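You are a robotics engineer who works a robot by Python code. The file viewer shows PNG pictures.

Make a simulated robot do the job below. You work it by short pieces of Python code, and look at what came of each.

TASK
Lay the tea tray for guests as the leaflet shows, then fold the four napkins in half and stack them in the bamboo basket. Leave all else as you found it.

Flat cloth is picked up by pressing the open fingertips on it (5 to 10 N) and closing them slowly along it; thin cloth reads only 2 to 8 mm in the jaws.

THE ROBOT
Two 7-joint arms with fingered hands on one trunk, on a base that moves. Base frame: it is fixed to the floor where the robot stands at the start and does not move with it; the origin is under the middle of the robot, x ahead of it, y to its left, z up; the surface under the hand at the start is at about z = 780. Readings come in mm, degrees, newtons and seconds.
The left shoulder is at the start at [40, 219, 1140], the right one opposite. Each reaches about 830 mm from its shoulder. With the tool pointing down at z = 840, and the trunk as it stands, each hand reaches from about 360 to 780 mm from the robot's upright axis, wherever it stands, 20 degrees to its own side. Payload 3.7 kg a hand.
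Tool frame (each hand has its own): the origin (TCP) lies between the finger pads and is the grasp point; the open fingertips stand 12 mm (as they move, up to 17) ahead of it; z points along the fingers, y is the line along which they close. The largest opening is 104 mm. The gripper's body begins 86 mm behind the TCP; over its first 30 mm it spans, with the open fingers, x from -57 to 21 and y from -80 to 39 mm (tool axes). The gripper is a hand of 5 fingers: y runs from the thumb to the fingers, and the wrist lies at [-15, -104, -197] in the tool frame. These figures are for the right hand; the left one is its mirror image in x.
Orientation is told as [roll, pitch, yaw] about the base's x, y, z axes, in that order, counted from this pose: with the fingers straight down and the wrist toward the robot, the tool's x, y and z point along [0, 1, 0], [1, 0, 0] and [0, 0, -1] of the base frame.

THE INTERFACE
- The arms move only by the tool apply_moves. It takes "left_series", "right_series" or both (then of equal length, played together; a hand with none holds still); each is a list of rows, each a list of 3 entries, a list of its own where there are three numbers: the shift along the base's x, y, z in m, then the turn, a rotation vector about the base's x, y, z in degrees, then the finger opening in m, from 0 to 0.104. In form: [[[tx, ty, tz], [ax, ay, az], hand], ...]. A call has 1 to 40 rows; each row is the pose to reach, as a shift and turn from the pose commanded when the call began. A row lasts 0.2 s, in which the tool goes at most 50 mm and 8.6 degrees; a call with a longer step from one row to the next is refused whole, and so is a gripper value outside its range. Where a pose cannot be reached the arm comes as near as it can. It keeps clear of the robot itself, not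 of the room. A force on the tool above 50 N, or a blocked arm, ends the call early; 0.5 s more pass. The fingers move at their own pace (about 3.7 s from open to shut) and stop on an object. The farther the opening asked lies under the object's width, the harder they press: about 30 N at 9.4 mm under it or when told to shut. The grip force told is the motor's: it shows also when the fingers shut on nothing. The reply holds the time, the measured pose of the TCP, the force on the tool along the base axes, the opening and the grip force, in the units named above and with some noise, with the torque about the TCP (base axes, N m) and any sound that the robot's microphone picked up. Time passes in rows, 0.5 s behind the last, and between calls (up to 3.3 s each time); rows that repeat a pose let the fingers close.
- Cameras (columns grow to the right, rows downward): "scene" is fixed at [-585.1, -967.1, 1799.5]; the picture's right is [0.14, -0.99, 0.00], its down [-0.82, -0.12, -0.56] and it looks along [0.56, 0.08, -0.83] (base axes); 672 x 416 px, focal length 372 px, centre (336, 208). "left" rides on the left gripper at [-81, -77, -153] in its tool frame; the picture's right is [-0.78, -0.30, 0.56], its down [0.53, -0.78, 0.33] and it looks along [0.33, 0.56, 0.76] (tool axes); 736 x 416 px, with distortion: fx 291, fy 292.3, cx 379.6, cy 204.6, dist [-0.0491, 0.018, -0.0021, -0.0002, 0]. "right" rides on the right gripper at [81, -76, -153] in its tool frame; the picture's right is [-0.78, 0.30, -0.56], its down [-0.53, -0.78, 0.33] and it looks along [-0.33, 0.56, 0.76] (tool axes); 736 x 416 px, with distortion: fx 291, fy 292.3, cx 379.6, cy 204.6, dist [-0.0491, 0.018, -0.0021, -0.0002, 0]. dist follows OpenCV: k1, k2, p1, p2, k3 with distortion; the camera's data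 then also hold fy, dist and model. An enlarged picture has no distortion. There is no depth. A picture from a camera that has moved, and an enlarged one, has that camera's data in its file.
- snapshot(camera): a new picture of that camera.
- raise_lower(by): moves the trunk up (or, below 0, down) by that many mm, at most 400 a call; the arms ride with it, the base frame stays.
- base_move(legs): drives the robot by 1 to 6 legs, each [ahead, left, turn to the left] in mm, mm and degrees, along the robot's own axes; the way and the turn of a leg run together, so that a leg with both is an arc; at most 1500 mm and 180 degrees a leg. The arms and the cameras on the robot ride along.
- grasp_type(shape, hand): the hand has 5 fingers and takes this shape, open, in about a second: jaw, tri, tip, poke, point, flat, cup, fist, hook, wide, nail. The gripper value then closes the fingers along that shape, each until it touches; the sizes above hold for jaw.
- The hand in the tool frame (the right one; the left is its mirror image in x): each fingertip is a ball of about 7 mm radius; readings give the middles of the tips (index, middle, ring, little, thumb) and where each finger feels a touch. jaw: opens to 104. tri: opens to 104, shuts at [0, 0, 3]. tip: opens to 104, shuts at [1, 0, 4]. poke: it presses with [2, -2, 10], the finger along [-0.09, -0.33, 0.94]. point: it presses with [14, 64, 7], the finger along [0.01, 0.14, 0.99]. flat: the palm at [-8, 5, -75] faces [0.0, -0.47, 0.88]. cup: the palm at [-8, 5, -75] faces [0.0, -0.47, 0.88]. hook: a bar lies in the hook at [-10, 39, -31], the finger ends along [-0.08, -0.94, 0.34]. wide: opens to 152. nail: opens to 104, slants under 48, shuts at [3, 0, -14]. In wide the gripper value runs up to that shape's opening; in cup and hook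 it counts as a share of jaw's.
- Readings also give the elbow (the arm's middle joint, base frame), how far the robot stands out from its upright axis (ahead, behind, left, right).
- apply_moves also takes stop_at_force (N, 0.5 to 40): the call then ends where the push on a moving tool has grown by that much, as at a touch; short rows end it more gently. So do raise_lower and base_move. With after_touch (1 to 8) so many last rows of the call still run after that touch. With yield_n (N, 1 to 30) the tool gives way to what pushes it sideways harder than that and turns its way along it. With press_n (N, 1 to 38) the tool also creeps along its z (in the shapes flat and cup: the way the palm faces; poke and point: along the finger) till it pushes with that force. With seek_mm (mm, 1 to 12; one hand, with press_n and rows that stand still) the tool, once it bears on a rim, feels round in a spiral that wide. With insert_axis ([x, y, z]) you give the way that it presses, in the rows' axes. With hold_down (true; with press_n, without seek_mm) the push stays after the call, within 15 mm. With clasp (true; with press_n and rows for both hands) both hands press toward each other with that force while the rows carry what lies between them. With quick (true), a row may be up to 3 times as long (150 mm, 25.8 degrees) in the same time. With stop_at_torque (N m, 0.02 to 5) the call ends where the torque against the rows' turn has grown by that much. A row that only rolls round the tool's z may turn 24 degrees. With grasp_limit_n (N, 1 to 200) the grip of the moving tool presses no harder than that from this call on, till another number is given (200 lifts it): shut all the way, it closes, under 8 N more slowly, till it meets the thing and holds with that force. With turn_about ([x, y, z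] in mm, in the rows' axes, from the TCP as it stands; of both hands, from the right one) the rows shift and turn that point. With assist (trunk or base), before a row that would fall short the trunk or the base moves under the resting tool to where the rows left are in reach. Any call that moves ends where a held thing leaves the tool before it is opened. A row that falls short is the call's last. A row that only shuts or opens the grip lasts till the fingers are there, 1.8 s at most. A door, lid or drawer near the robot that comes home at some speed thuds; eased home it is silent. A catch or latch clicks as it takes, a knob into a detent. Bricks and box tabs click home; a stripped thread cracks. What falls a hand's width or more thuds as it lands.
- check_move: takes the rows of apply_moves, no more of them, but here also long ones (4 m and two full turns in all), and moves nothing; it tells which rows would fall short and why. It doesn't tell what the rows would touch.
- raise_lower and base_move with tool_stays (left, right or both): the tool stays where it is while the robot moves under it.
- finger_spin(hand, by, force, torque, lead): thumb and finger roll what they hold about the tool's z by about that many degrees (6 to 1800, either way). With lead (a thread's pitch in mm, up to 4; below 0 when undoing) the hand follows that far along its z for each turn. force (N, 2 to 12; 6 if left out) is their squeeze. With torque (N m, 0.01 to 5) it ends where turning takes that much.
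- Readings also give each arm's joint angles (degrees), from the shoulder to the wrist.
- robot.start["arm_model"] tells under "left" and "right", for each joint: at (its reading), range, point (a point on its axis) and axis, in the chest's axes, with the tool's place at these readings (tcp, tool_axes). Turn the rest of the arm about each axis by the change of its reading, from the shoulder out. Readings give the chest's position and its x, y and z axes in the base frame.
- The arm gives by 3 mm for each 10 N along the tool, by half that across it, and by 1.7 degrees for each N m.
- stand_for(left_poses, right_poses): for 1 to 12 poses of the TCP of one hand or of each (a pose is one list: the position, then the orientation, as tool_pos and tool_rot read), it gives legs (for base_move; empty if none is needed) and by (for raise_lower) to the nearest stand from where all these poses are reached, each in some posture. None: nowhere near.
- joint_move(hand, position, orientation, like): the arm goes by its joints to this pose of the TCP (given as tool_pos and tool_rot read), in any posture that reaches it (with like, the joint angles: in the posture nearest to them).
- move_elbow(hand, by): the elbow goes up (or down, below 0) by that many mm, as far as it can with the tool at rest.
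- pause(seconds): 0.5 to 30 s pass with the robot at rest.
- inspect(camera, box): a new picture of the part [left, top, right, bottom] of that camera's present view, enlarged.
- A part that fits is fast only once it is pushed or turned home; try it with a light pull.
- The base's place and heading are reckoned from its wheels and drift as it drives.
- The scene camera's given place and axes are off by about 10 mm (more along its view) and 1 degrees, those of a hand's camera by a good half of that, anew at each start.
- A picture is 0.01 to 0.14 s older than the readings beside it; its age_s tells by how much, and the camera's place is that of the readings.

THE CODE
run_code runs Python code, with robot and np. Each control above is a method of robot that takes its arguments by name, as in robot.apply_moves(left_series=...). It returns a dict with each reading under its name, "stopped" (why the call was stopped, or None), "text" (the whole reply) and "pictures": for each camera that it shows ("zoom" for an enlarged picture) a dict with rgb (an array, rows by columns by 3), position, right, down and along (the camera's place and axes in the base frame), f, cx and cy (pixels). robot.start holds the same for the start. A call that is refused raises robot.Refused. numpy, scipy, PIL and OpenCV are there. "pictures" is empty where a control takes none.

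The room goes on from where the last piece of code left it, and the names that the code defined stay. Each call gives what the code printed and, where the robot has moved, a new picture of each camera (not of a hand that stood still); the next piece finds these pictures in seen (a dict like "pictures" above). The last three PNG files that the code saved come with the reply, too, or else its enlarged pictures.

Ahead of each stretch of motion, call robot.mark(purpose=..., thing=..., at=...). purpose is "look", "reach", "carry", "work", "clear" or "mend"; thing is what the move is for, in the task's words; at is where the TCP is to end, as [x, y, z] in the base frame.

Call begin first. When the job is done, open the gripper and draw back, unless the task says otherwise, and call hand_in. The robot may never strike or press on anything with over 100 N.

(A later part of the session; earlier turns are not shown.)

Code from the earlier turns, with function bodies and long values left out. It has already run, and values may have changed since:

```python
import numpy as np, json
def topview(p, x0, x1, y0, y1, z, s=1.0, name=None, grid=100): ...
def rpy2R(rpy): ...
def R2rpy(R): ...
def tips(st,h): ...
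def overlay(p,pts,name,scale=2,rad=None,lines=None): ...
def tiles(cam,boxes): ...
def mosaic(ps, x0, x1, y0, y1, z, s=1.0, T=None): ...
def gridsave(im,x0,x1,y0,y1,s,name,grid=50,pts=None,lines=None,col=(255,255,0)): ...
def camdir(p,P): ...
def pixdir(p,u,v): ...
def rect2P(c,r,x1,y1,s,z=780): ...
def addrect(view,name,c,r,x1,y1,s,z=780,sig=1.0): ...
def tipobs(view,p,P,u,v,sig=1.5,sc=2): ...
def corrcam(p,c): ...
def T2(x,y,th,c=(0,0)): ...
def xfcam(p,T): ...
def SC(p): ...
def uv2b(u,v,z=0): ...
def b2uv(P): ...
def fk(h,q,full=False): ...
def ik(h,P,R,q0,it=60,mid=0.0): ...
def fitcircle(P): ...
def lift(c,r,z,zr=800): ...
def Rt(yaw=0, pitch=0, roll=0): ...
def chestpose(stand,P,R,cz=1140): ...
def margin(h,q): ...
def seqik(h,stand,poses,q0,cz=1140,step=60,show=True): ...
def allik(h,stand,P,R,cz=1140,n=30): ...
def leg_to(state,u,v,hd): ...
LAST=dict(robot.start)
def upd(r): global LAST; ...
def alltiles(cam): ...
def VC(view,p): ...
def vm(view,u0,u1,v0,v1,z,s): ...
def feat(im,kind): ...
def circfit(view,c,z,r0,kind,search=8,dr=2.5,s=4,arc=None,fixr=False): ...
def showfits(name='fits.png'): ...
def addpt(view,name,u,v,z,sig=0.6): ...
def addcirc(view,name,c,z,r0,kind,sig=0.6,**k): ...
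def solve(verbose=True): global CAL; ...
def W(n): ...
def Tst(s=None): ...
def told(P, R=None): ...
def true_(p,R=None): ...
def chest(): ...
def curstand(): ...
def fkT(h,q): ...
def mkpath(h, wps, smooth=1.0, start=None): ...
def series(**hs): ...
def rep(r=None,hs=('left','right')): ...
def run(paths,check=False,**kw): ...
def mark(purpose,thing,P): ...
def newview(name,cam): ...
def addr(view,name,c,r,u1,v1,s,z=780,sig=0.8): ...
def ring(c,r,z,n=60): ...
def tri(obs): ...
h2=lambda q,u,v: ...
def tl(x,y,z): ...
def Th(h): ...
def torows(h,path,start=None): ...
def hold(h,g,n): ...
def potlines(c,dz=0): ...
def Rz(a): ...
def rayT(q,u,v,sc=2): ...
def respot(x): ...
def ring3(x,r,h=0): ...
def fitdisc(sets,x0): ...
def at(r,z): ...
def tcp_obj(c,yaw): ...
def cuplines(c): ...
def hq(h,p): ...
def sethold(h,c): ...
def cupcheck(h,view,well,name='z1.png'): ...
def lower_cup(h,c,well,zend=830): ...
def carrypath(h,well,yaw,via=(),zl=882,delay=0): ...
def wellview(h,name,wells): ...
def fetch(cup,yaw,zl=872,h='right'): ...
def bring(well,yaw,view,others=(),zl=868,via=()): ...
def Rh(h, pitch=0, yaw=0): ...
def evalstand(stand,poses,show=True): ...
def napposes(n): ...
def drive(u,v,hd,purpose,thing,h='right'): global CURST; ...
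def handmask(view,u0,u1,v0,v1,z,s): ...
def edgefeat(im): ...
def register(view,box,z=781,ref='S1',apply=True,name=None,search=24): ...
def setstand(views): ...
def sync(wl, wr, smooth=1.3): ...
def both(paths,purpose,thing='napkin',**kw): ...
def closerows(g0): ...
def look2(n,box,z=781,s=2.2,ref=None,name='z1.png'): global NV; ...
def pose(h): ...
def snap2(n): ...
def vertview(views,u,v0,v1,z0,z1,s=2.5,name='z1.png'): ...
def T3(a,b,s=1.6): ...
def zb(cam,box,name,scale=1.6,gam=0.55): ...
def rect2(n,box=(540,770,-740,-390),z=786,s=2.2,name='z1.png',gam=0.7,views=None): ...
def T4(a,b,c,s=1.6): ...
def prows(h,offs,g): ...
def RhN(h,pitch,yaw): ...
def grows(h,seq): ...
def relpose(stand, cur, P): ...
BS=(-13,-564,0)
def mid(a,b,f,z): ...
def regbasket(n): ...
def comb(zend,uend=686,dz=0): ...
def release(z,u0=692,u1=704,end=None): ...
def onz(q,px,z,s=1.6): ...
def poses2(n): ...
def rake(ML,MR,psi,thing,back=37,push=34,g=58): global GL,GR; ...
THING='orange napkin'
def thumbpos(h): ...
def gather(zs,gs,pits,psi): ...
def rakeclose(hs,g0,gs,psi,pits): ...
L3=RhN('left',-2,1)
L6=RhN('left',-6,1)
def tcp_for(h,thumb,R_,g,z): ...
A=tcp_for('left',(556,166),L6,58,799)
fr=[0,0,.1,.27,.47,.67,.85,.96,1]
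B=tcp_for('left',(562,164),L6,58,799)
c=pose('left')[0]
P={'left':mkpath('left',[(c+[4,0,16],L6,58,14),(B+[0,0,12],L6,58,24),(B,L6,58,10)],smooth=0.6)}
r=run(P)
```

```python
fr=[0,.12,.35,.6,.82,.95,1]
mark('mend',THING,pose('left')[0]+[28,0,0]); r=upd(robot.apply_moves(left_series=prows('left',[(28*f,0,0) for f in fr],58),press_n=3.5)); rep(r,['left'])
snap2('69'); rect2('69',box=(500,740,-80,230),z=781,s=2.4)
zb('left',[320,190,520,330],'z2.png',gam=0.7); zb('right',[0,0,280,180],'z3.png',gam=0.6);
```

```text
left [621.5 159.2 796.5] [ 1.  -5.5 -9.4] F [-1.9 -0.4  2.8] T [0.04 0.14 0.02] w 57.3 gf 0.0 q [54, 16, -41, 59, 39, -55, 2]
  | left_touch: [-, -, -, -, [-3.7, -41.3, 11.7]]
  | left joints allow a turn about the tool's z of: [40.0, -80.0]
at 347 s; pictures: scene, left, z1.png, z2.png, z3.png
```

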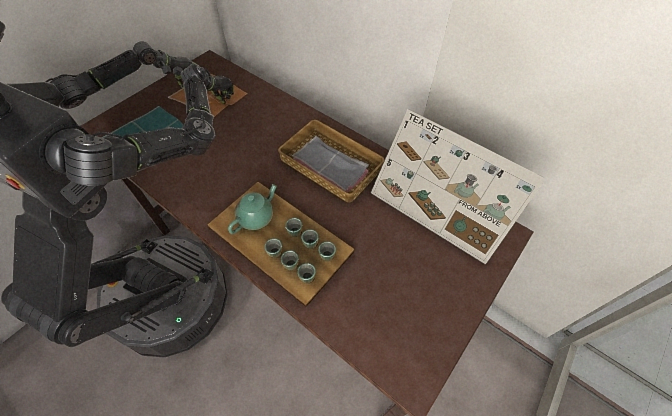

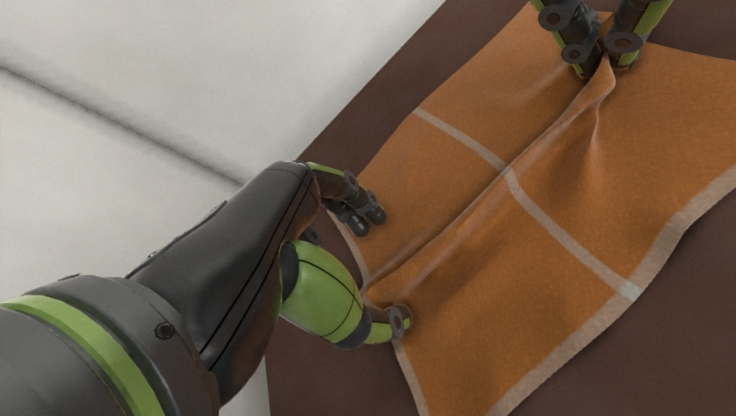

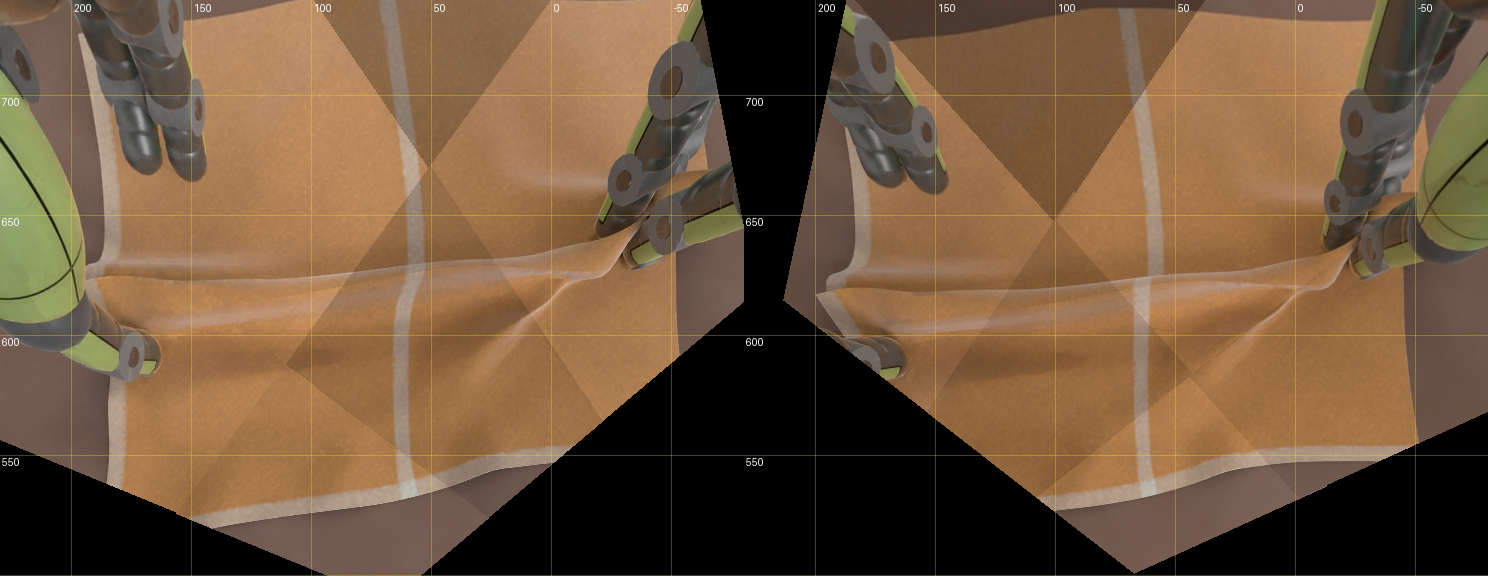

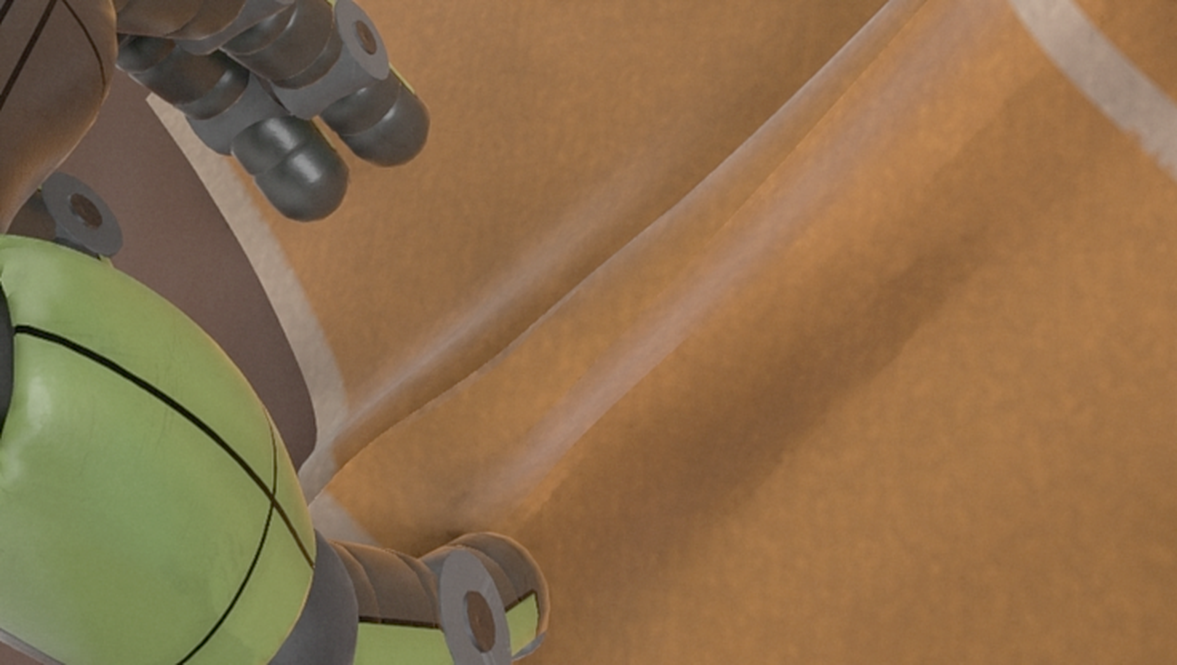

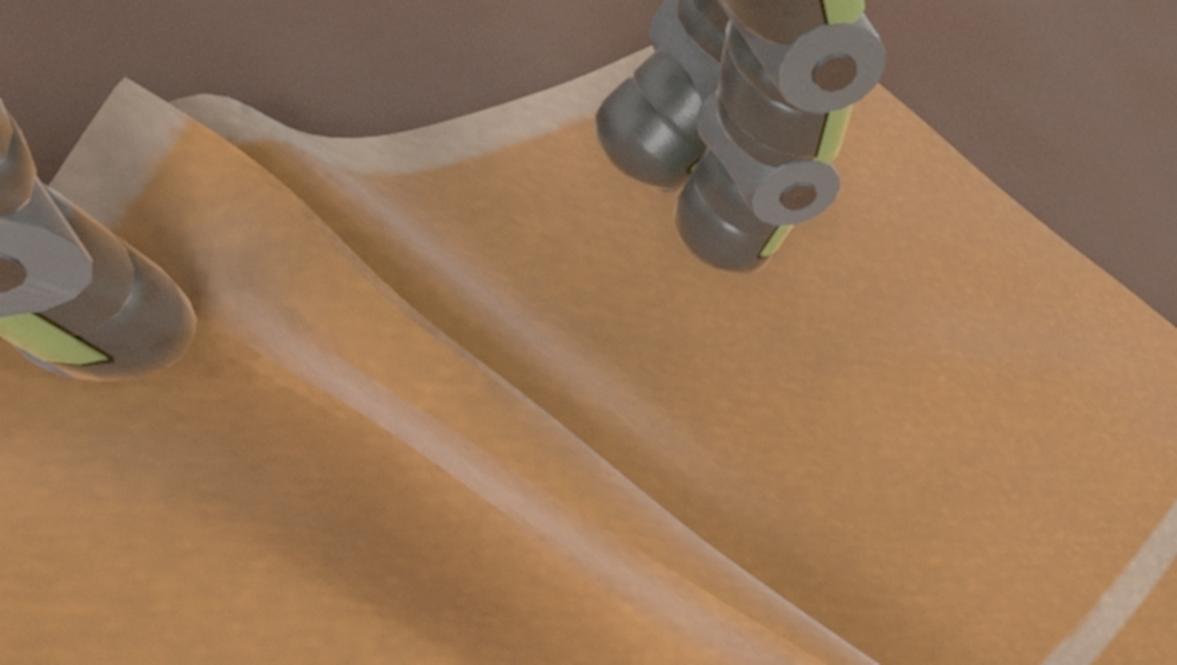

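```python
gs=[52,46,40,34,28,22,16,12,0]; us=np.interp(range(9),[0,6],[620,611]); zs=[799,800,800,800,799,798,797,796.5,796.5]; pits=[-5,-4,-3,-3,-3,-3,-3,-3,-3]
P={'left':[(np.array([u,160.5,z]),RhN('left',pi,-2),g/1000) for u,z,g,pi in zip(us,zs,gs,pits)]}
mark('work',THING,P['left'][-1][0]); r=run(P,grasp_limit_n=30)
print({k:LAST[k] for k in LAST if 'fingertips' in k})
snap2('70'); rect2('70',box=(500,740,-80,230),z=781,s=2.4)
zb('left',[320,190,520,330],'z2.png',gam=0.7); zb('right',[0,0,280,180],'z3.png',gam=0.6);
```

```text
left [612.5 160.4 795.2] [  0.4  -3.1 -12. ] F [ 0.9 -0.4 -0.7] T [ 0.03  0.04 -0.01] w 6.6 gf 30.3 q [54, 17, -41, 59, 42, -57, -2]
  | left joints allow a turn about the tool's z of: [40.0, -90.0]
{'left_fingertips': [[-7.6, 7.7, 2.6], [12.5, 1.1, -2.1], [24.9, -7.1, -62.0], [35.9, -8.4, -68.3], [0.5, 7.1, -3.8]], 'right_fingertips': [[9.1, 1.6, 3.5], [-8.2, 6.5, 4.9], [-24.8, -5.1, -65.7], [-37.1, -5.3, -70.8], [-2.3, -7.3, 4.6]]}
at 351 s; pictures: scene, left, z1.png, z2.png, z3.png
```

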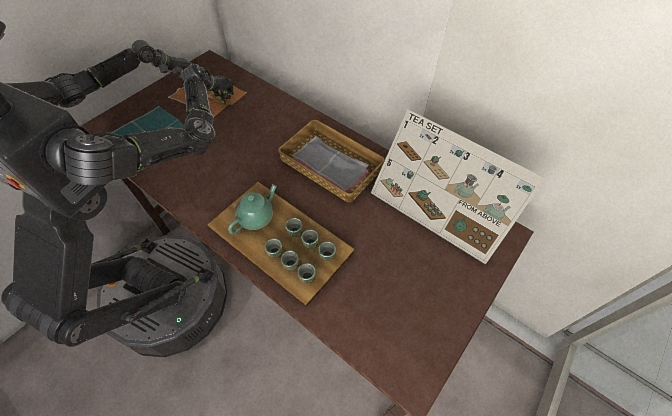

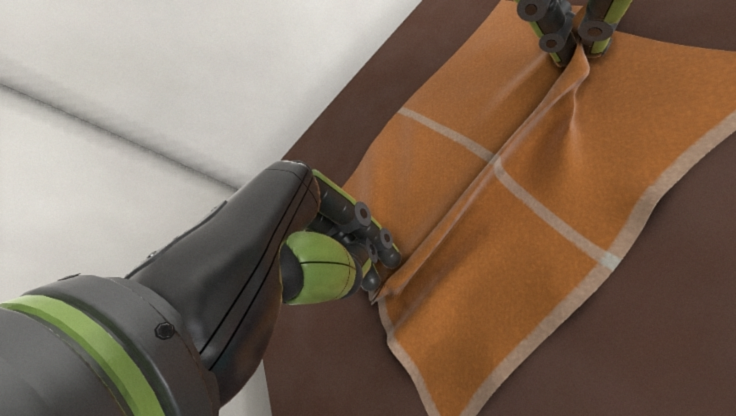

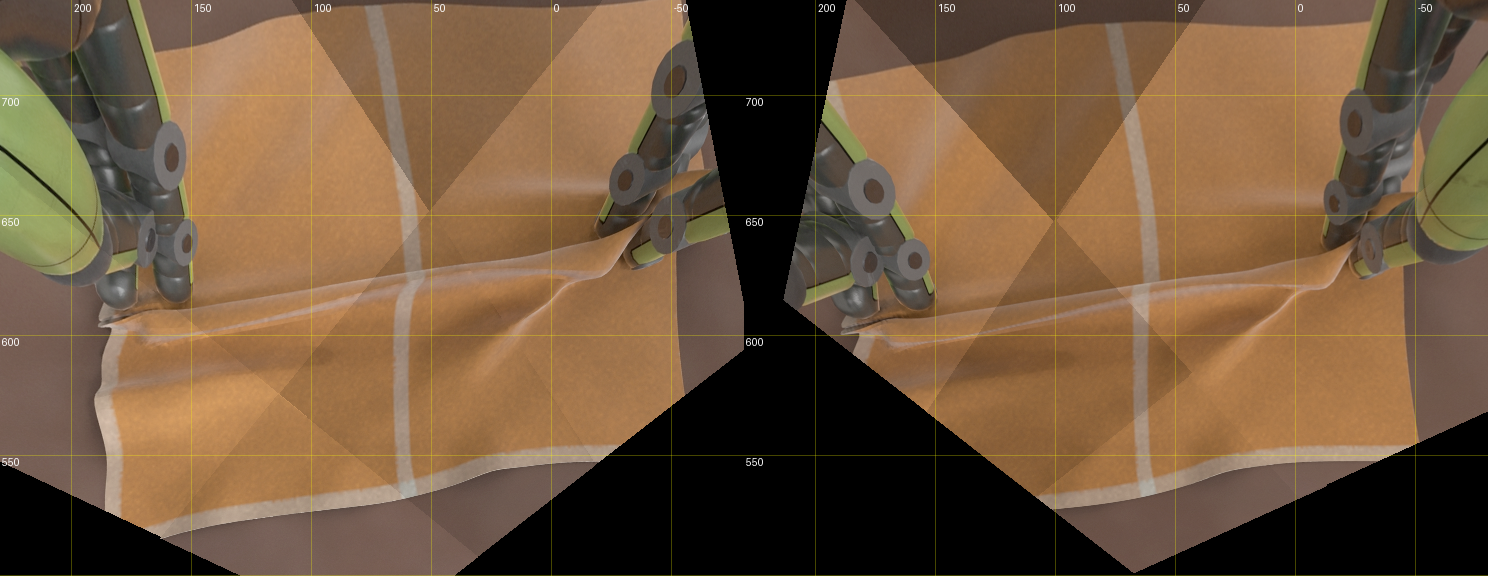

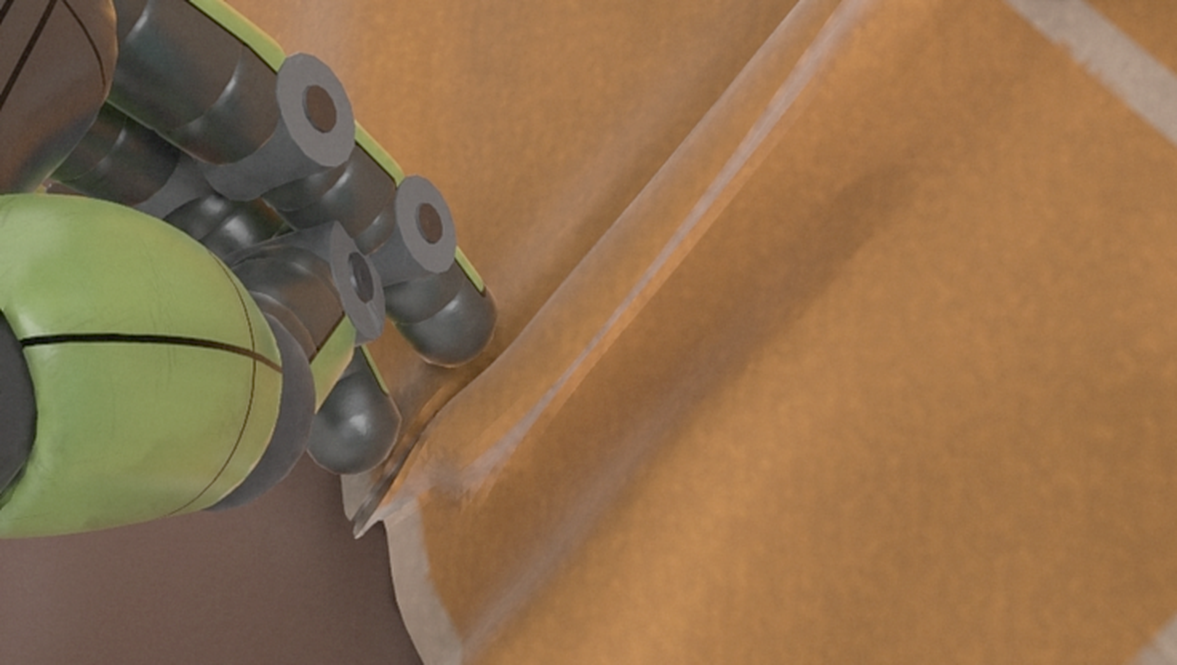

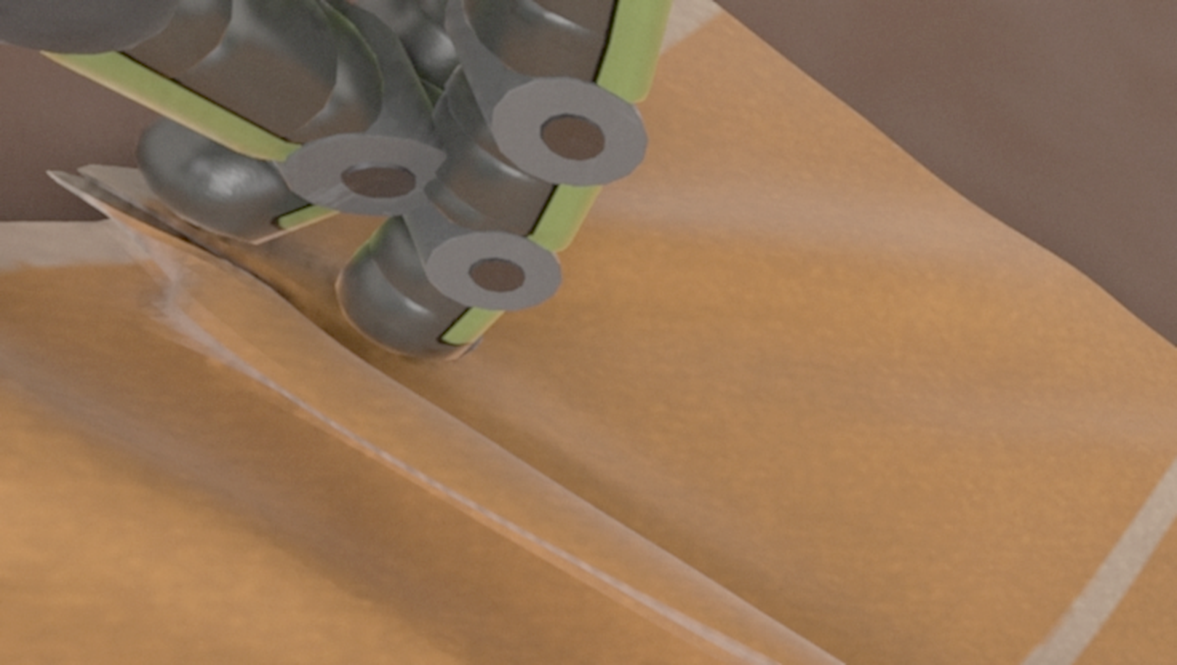

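```python
pl=zb('left',[320,190,520,330],'z2.png',gam=0.7); pr=zb('right',[0,0,280,180],'z3.png',gam=0.6); ql=VC('L70',pl); qr=VC('R70',pr)
print(T3((360,537),(50,172)),T3((455,497),(168,305)))
L3=RhN('left',-3,-4)
P={'left':mkpath('left',[((614,160.5,808),L3,20,6,3),((602,161,808),L3,20,6,2)],smooth=0.3)}
mark('mend',THING,P['left'][-1][0]); r=run(P)
snap2('71'); rect2('71',box=(500,740,-80,230),z=781,s=2.4)
pl=zb('left',[320,190,520,330],'z2.png',gam=0.7); pr=zb('right',[0,0,280,180],'z3.png',gam=0.6);
```

```text
[598.75 183.65 788.54] [598.76 171.75 778.18]
left [601.6 161.3 807.8] [  0.6  -3.1 -13.7] F [ 0.9 -0.4 -0.6] T [ 0.05  0.08 -0.01] w 22.3 gf 0.1 q [53, 20, -40, 64, 44, -60, -2]
  | left joints allow a turn about the tool's z of: [40.0, -100.0]
at 353 s; pictures: scene, left, z1.png, z2.png, z3.png
```

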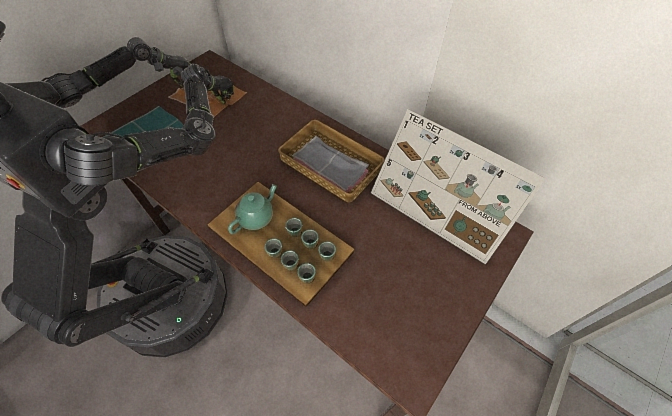

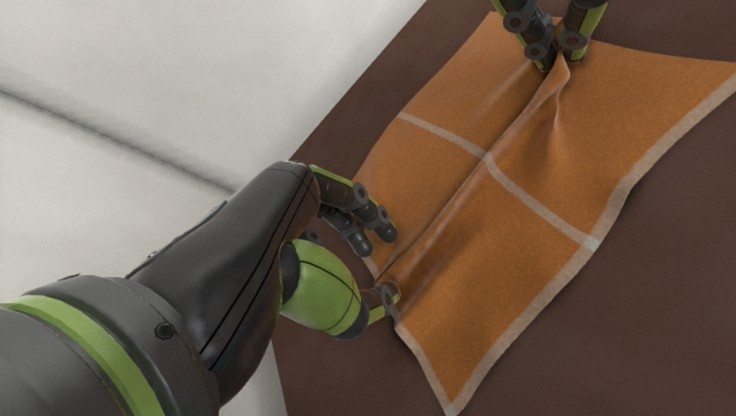

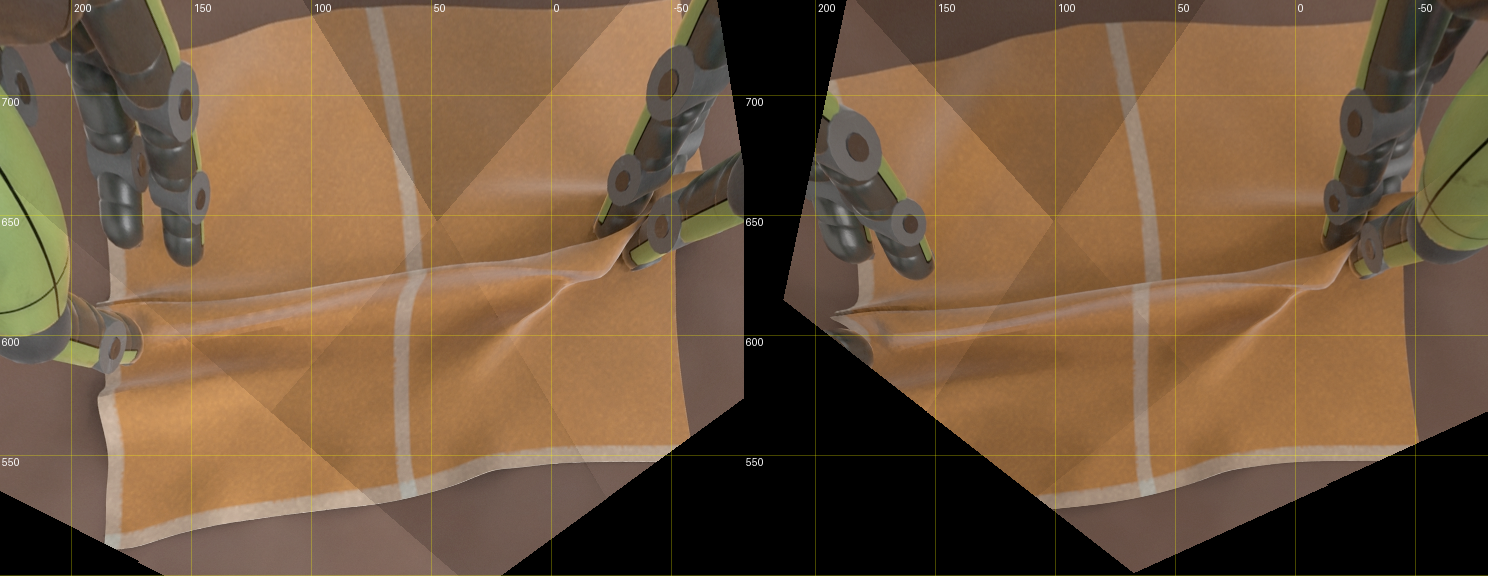

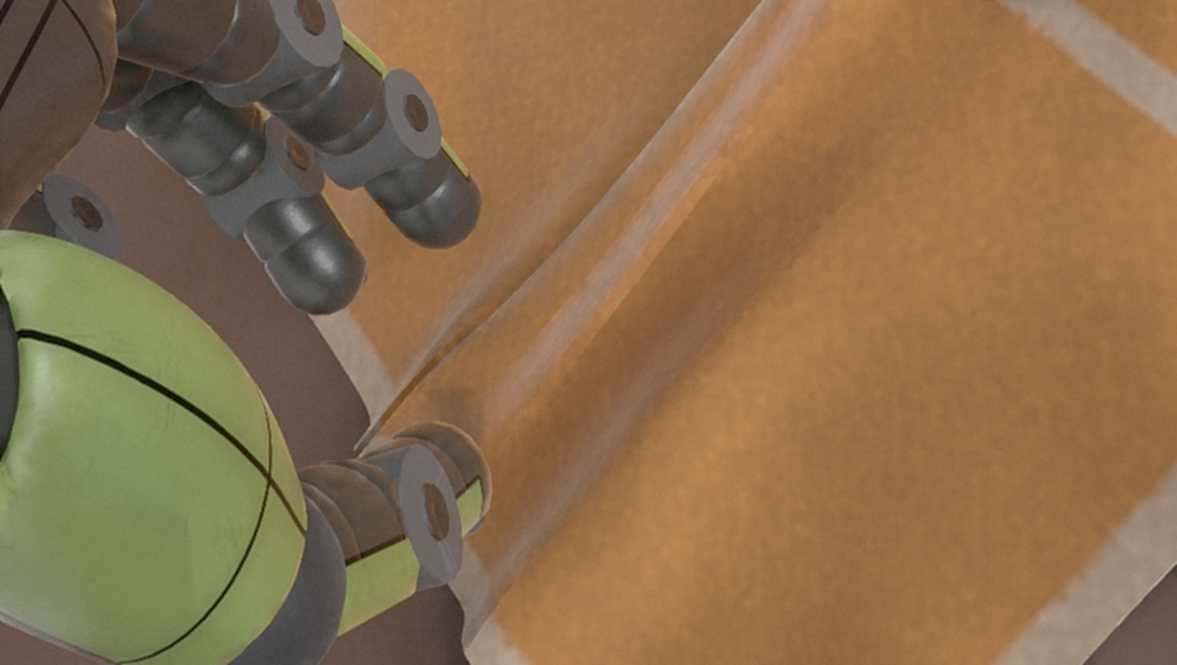

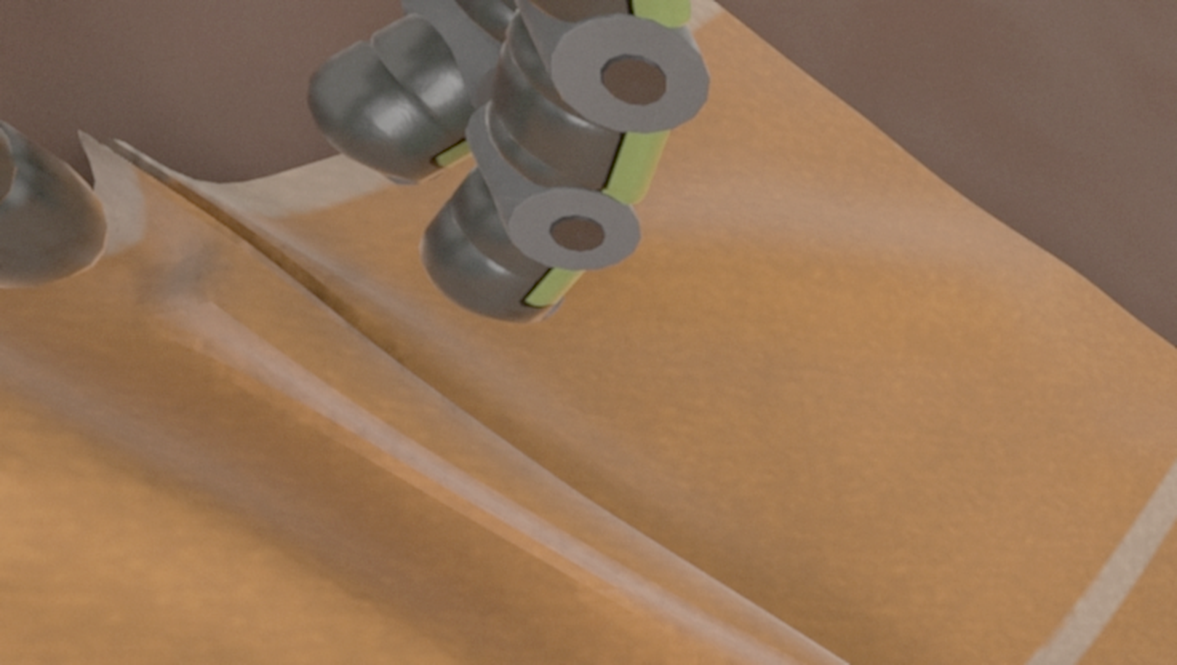

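```python
print({k:LAST[k] for k in LAST if 'fingertips' in k})
ql=VC('L71',pl); qr=VC('R71',pr)
print('tips',T3((315,265),(372,110)).round(1),T3((432,200),(490,255)).round(1),'apex',T3((355,452),(79,131)).round(1))
```

```text
{'left_fingertips': [[-10.5, 18.6, 4.9], [9.7, 18.6, 2.8], [25.1, -7.3, -54.7], [36.5, -8.2, -62.0], [1.9, -20.2, 2.0]], 'right_fingertips': [[9.1, 1.6, 3.5], [-8.2, 6.5, 4.9], [-24.8, -5.1, -65.7], [-37.1, -5.3, -70.8], [-2.3, -7.3, 4.6]]}
tips [624.3 166.3 808.1] [620.3 145.6 805.3] apex [602.4 181.6 796.1]
at 353 s; pictures: none, as the robot has not moved
```

```python
L3=RhN('left',-2,-4)
p=mkpath('left',[((604,158,803),L3,20,6),((604,158,793),L3,20,6)],smooth=0.4)
P={'left':p+[(p[-1][0],L3,0.0)]}
mark('work',THING,p[-1][0]); r=run(P,grasp_limit_n=15)
print({k:LAST[k] for k in LAST if 'fingertips' in k})
snap2('72'); rect2('72',box=(500,740,-80,230),z=781,s=2.4)
pl=zb('left',[320,190,520,330],'z2.png',gam=0.7); pr=zb('right',[0,0,280,180],'z3.png',gam=0.6);
```

```text
left [604.1 156.1 795. ] [  0.2  -2.  -14.1] F [ 0.3 -1.3  2.5] T [0.03 0.01 0.  ] w 0.0 gf 15.1 q [54, 18, -41, 60, 44, -59, -4]
  | left joints allow a turn about the tool's z of: [40.0, -90.0]
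{'left_fingertips': [[-5.2, 1.3, 3.7], [5.5, 5.1, 5.5], [24.4, -6.8, -61.5], [36.3, -7.1, -65.7], [1.1, -9.2, 4.1]], 'right_fingertips': [[9.1, 1.6, 3.5], [-8.2, 6.5, 4.9], [-24.8, -5.1, -65.7], [-37.1, -5.3, -70.8], [-2.3, -7.3, 4.6]]}
at 356 s; pictures: scene, left, z1.png, z2.png, z3.png
```

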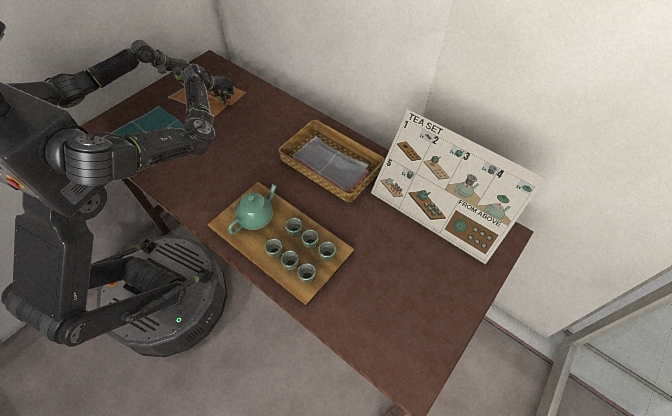

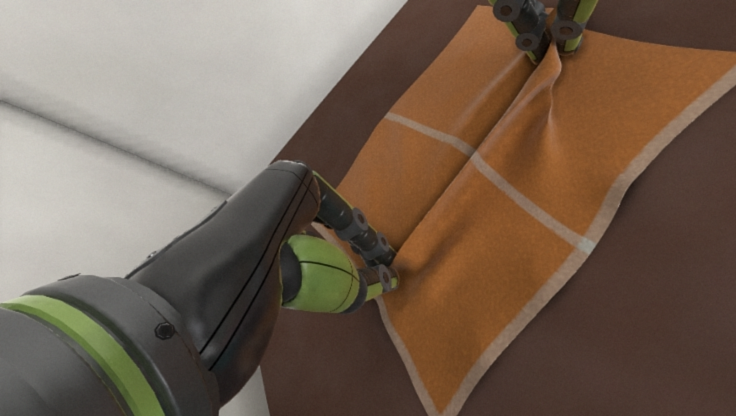

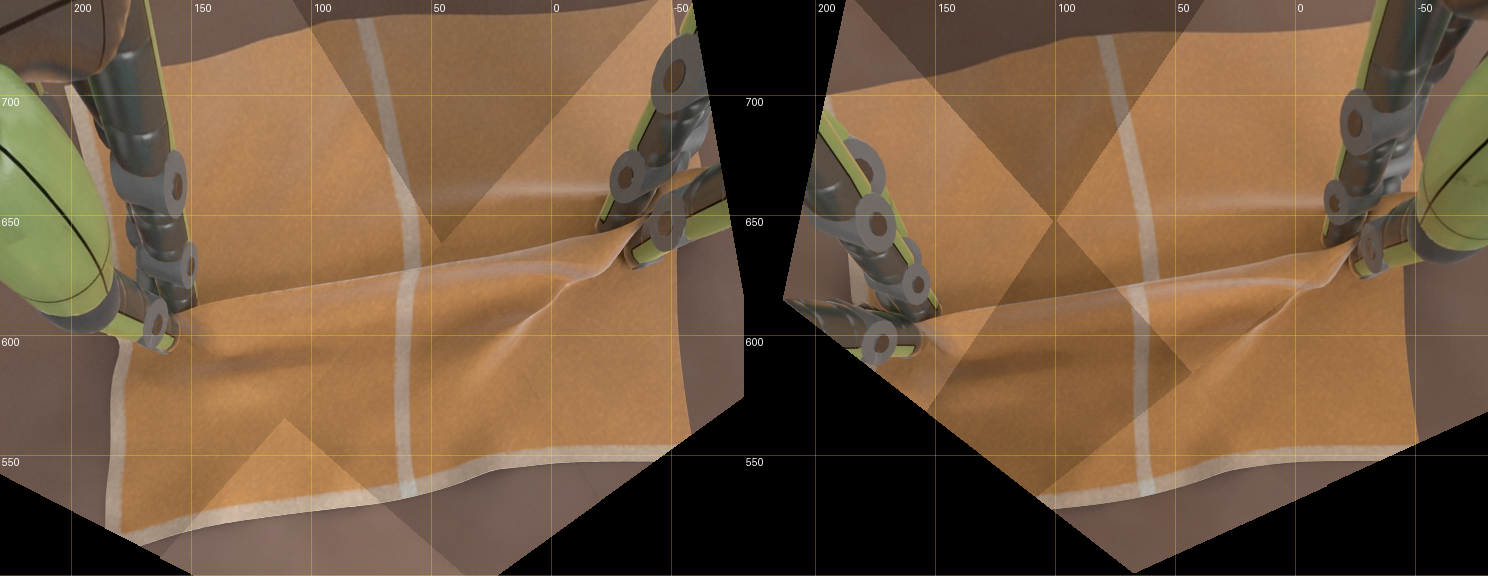

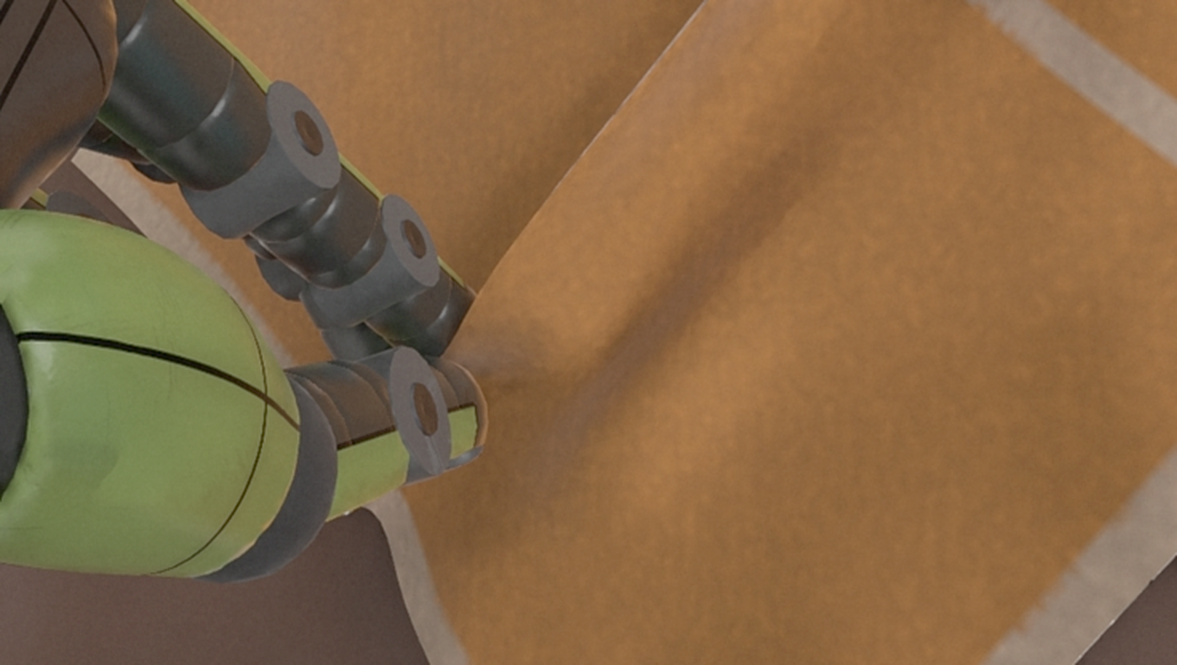

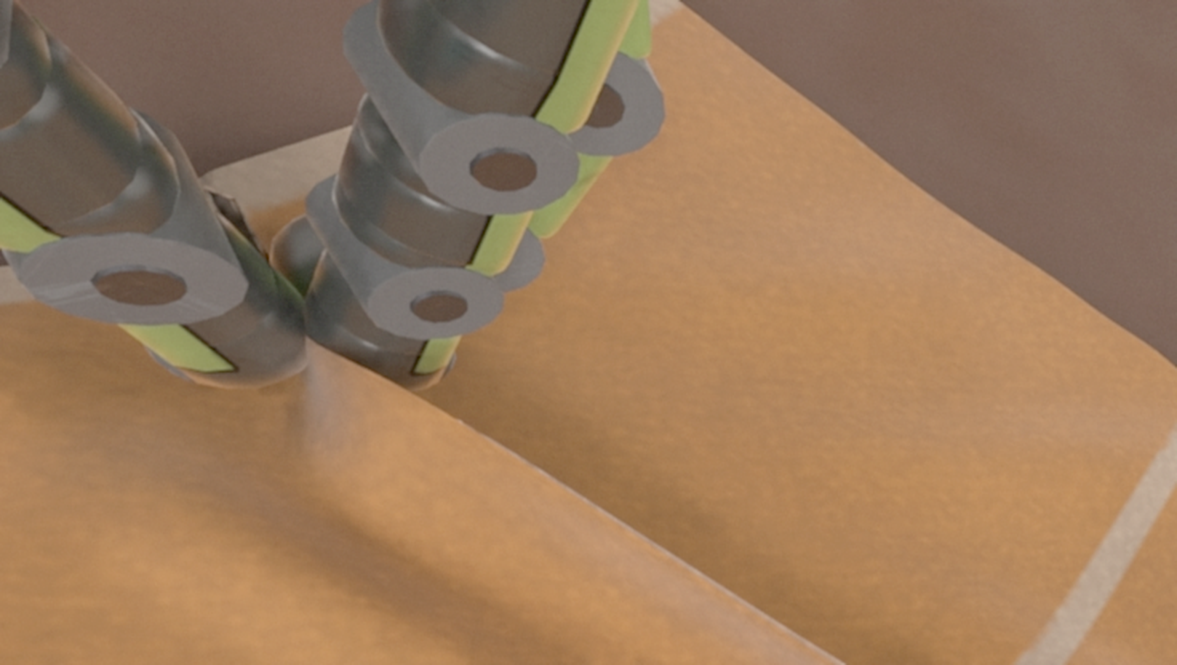

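```python
l0,Rl0=pose('left'); r0,Rr0=pose('right'); e=(l0-r0)/np.linalg.norm(l0-r0)
P=sync([(l0-e*1+[0,0,32],Rl0,0,9)],[(r0+e*1+[0,0,32],Rr0,0,9)],smooth=0.8)
r=both(P,'carry',THING)
snap2('73')
pl=zb('left',[320,0,736,340],'z2.png',gam=0.7); pr=zb('right',[0,0,280,180],'z3.png',gam=0.6);
```

```text
left [604.4 156.9 825.3] [  0.3  -1.9 -14.1] F [ 0.4 -0.5 -0.7] T [ 0.05  0.01 -0.01] w 0.0 gf 15.2 q [56, 19, -40, 63, 44, -63, -2]
right [636.  -24.8 825.3] [-0.5 -2.8 11. ] F [-0.1 -0.2  0. ] T [0.03 0.02 0.01] w 0.0 gf 30.4 q [61, 8, -59, 64, 23, -70, 49]
  | left joints allow a turn about the tool's z of: [40.0, -100.0]
  | right joints allow a turn about the tool's z of: [50.0, -70.0]
elbows [213. 245. 980.] [ 349. -296.  994.]
at 358 s; pictures: scene, right, left, z2.png, z3.png
```

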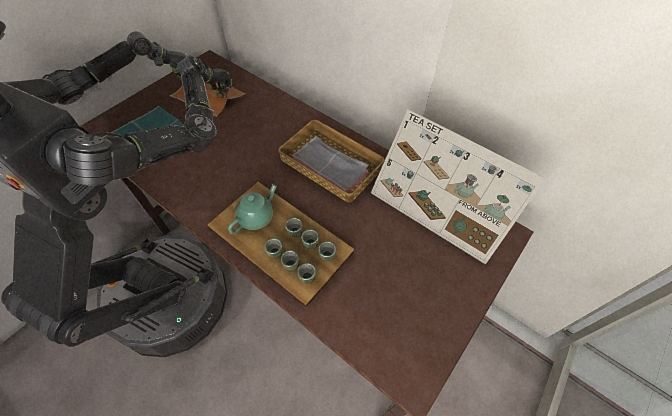

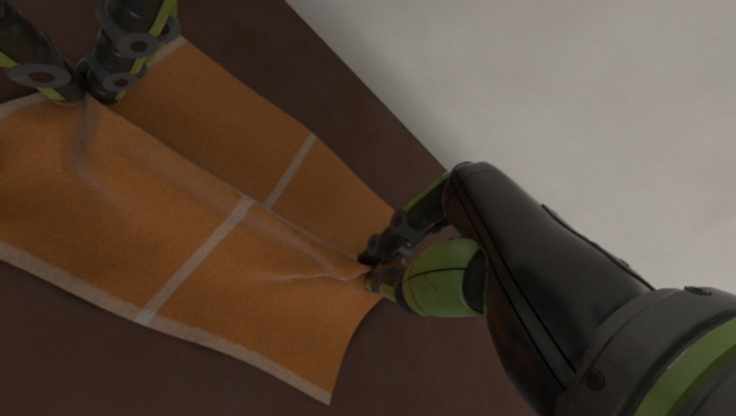

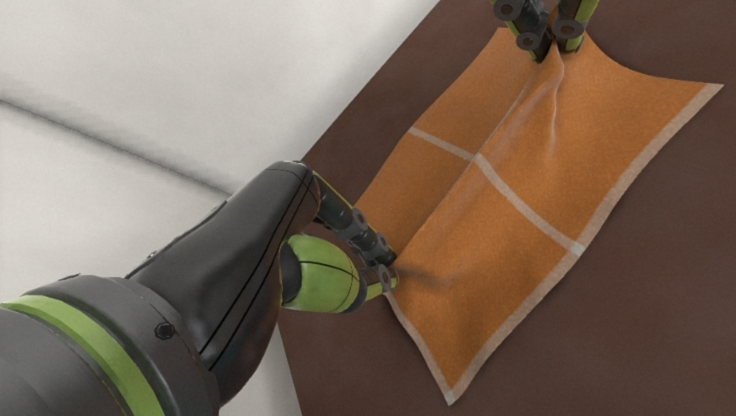

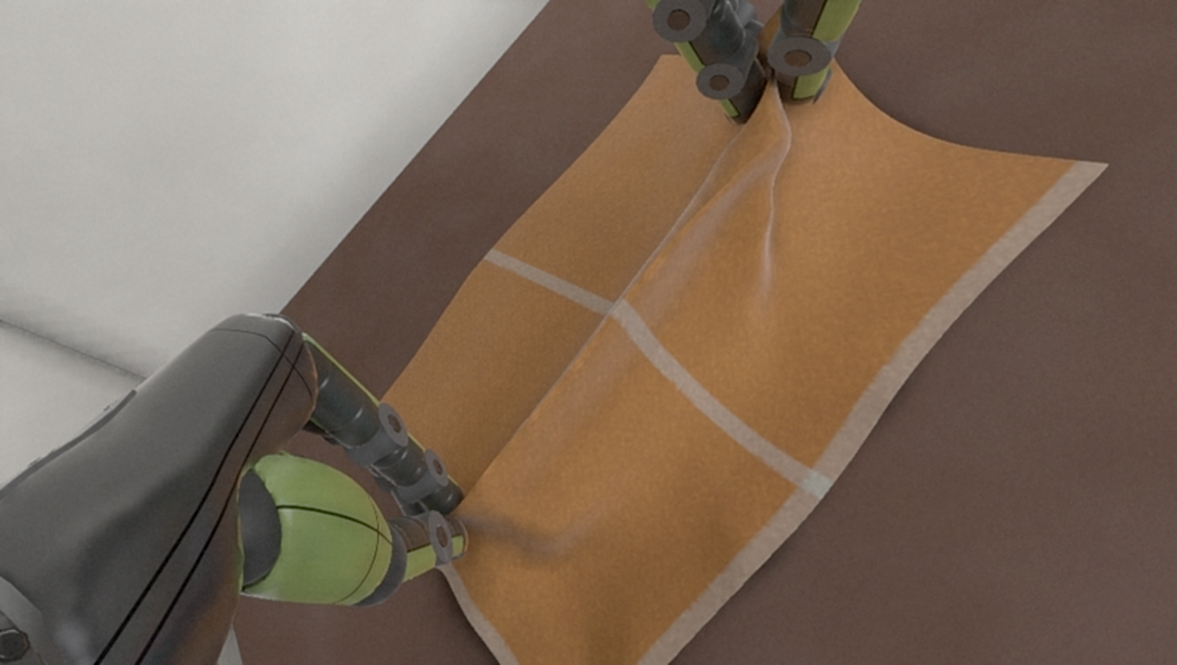

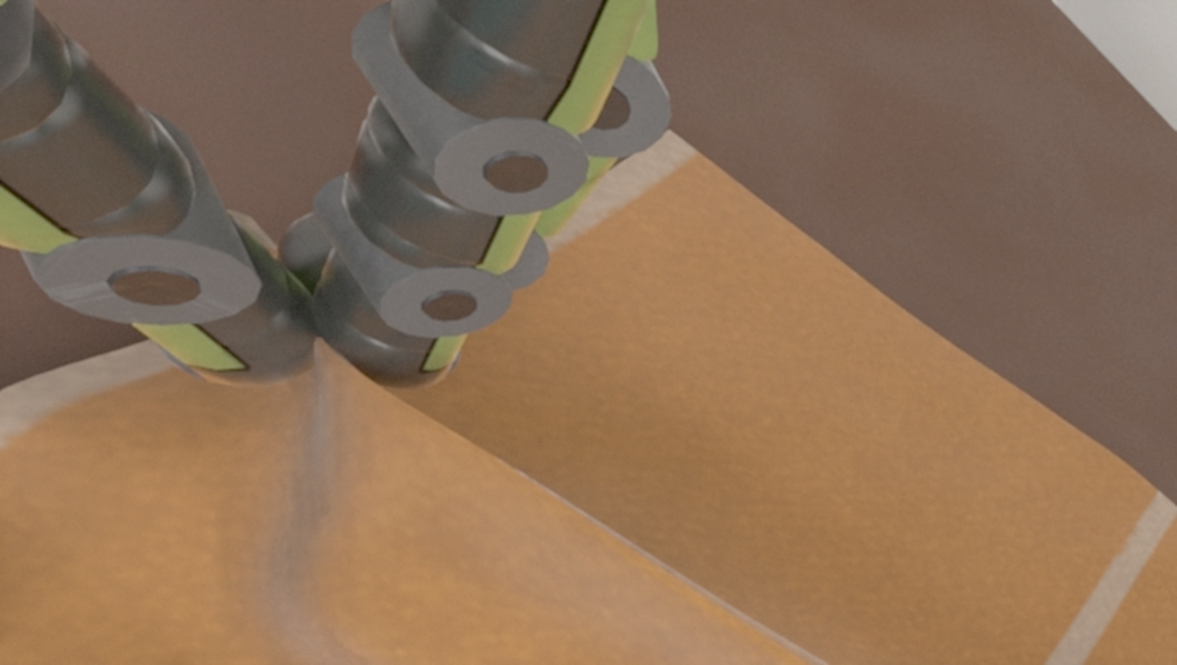

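```python
def tocarry(first=(.15,905)):
    cs=curstand(); l0,Rl0=pose('left'); r0,Rr0=pose('right'); d=np.linalg.norm(l0-r0)-0.3
    PL=relpose(BS,cs,(518,-566+d/2,952)); PR=relpose(BS,cs,(518,-566-d/2,950))
    CL=RhN('left',-6,cs[2]); CR=RhN('right',-6,cs[2]); wl=[];wr=[]
    if l0[2]<810: wl.append((mid(l0,PL,0,822),Rl0,0,11)); wr.append((mid(r0,PR,0,822),Rr0,0,11))
    wl+=[(mid(l0,PL,*first),Rl0,0,26),(PL,CL,0,34)]; wr+=[(mid(r0,PR,*first),Rr0,0,26),(PR,CR,0,34)]
    P=sync(wl,wr,smooth=1.2); print(len(P['left']),[round(float(np.linalg.norm(a[0]-b[0])),1) for a,b in zip(P['left'],P['right'])])
    return P
r=both(tocarry(),'carry',THING)
snap2('74')
pl=zb('left',[340,0,736,380],'z1.png',gam=0.7); pr=zb('right',[0,0,420,380],'z2.png',gam=0.7); ps=zb('scene',[130,20,270,140],'z3.png',gam=0.7)
```

```text
10 [184.5, 184.5, 184.4, 184.4, 184.4, 184.3, 184.3, 184.2, 184.2, 184.2]
left [487.1  80.7 952.3] [ 1.1 -6.   1.9] F [ 0.6 -0.3 -0.9] T [ 0.03  0.02 -0.01] w 0.0 gf 14.9 q [54, 23, -42, 110, 28, -97, 39]
right [525.7 -99.6 950.4] [-1.  -5.9 21.8] F [-0.3  0.1  0. ] T [ 0.    0.   -0.03] w 0.0 gf 29.7 q [60, 30, -53, 110, 35, -91, 48]
  | left joints allow a turn about the tool's z of: [200.0, -30.0]
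  | right joints allow a turn about the tool's z of: [130.0, -200.0]
elbows [197. 262. 975.] [ 343. -414. 1010.]
at 361 s; pictures: scene, right, left, z1.png, z2.png, z3.png
```

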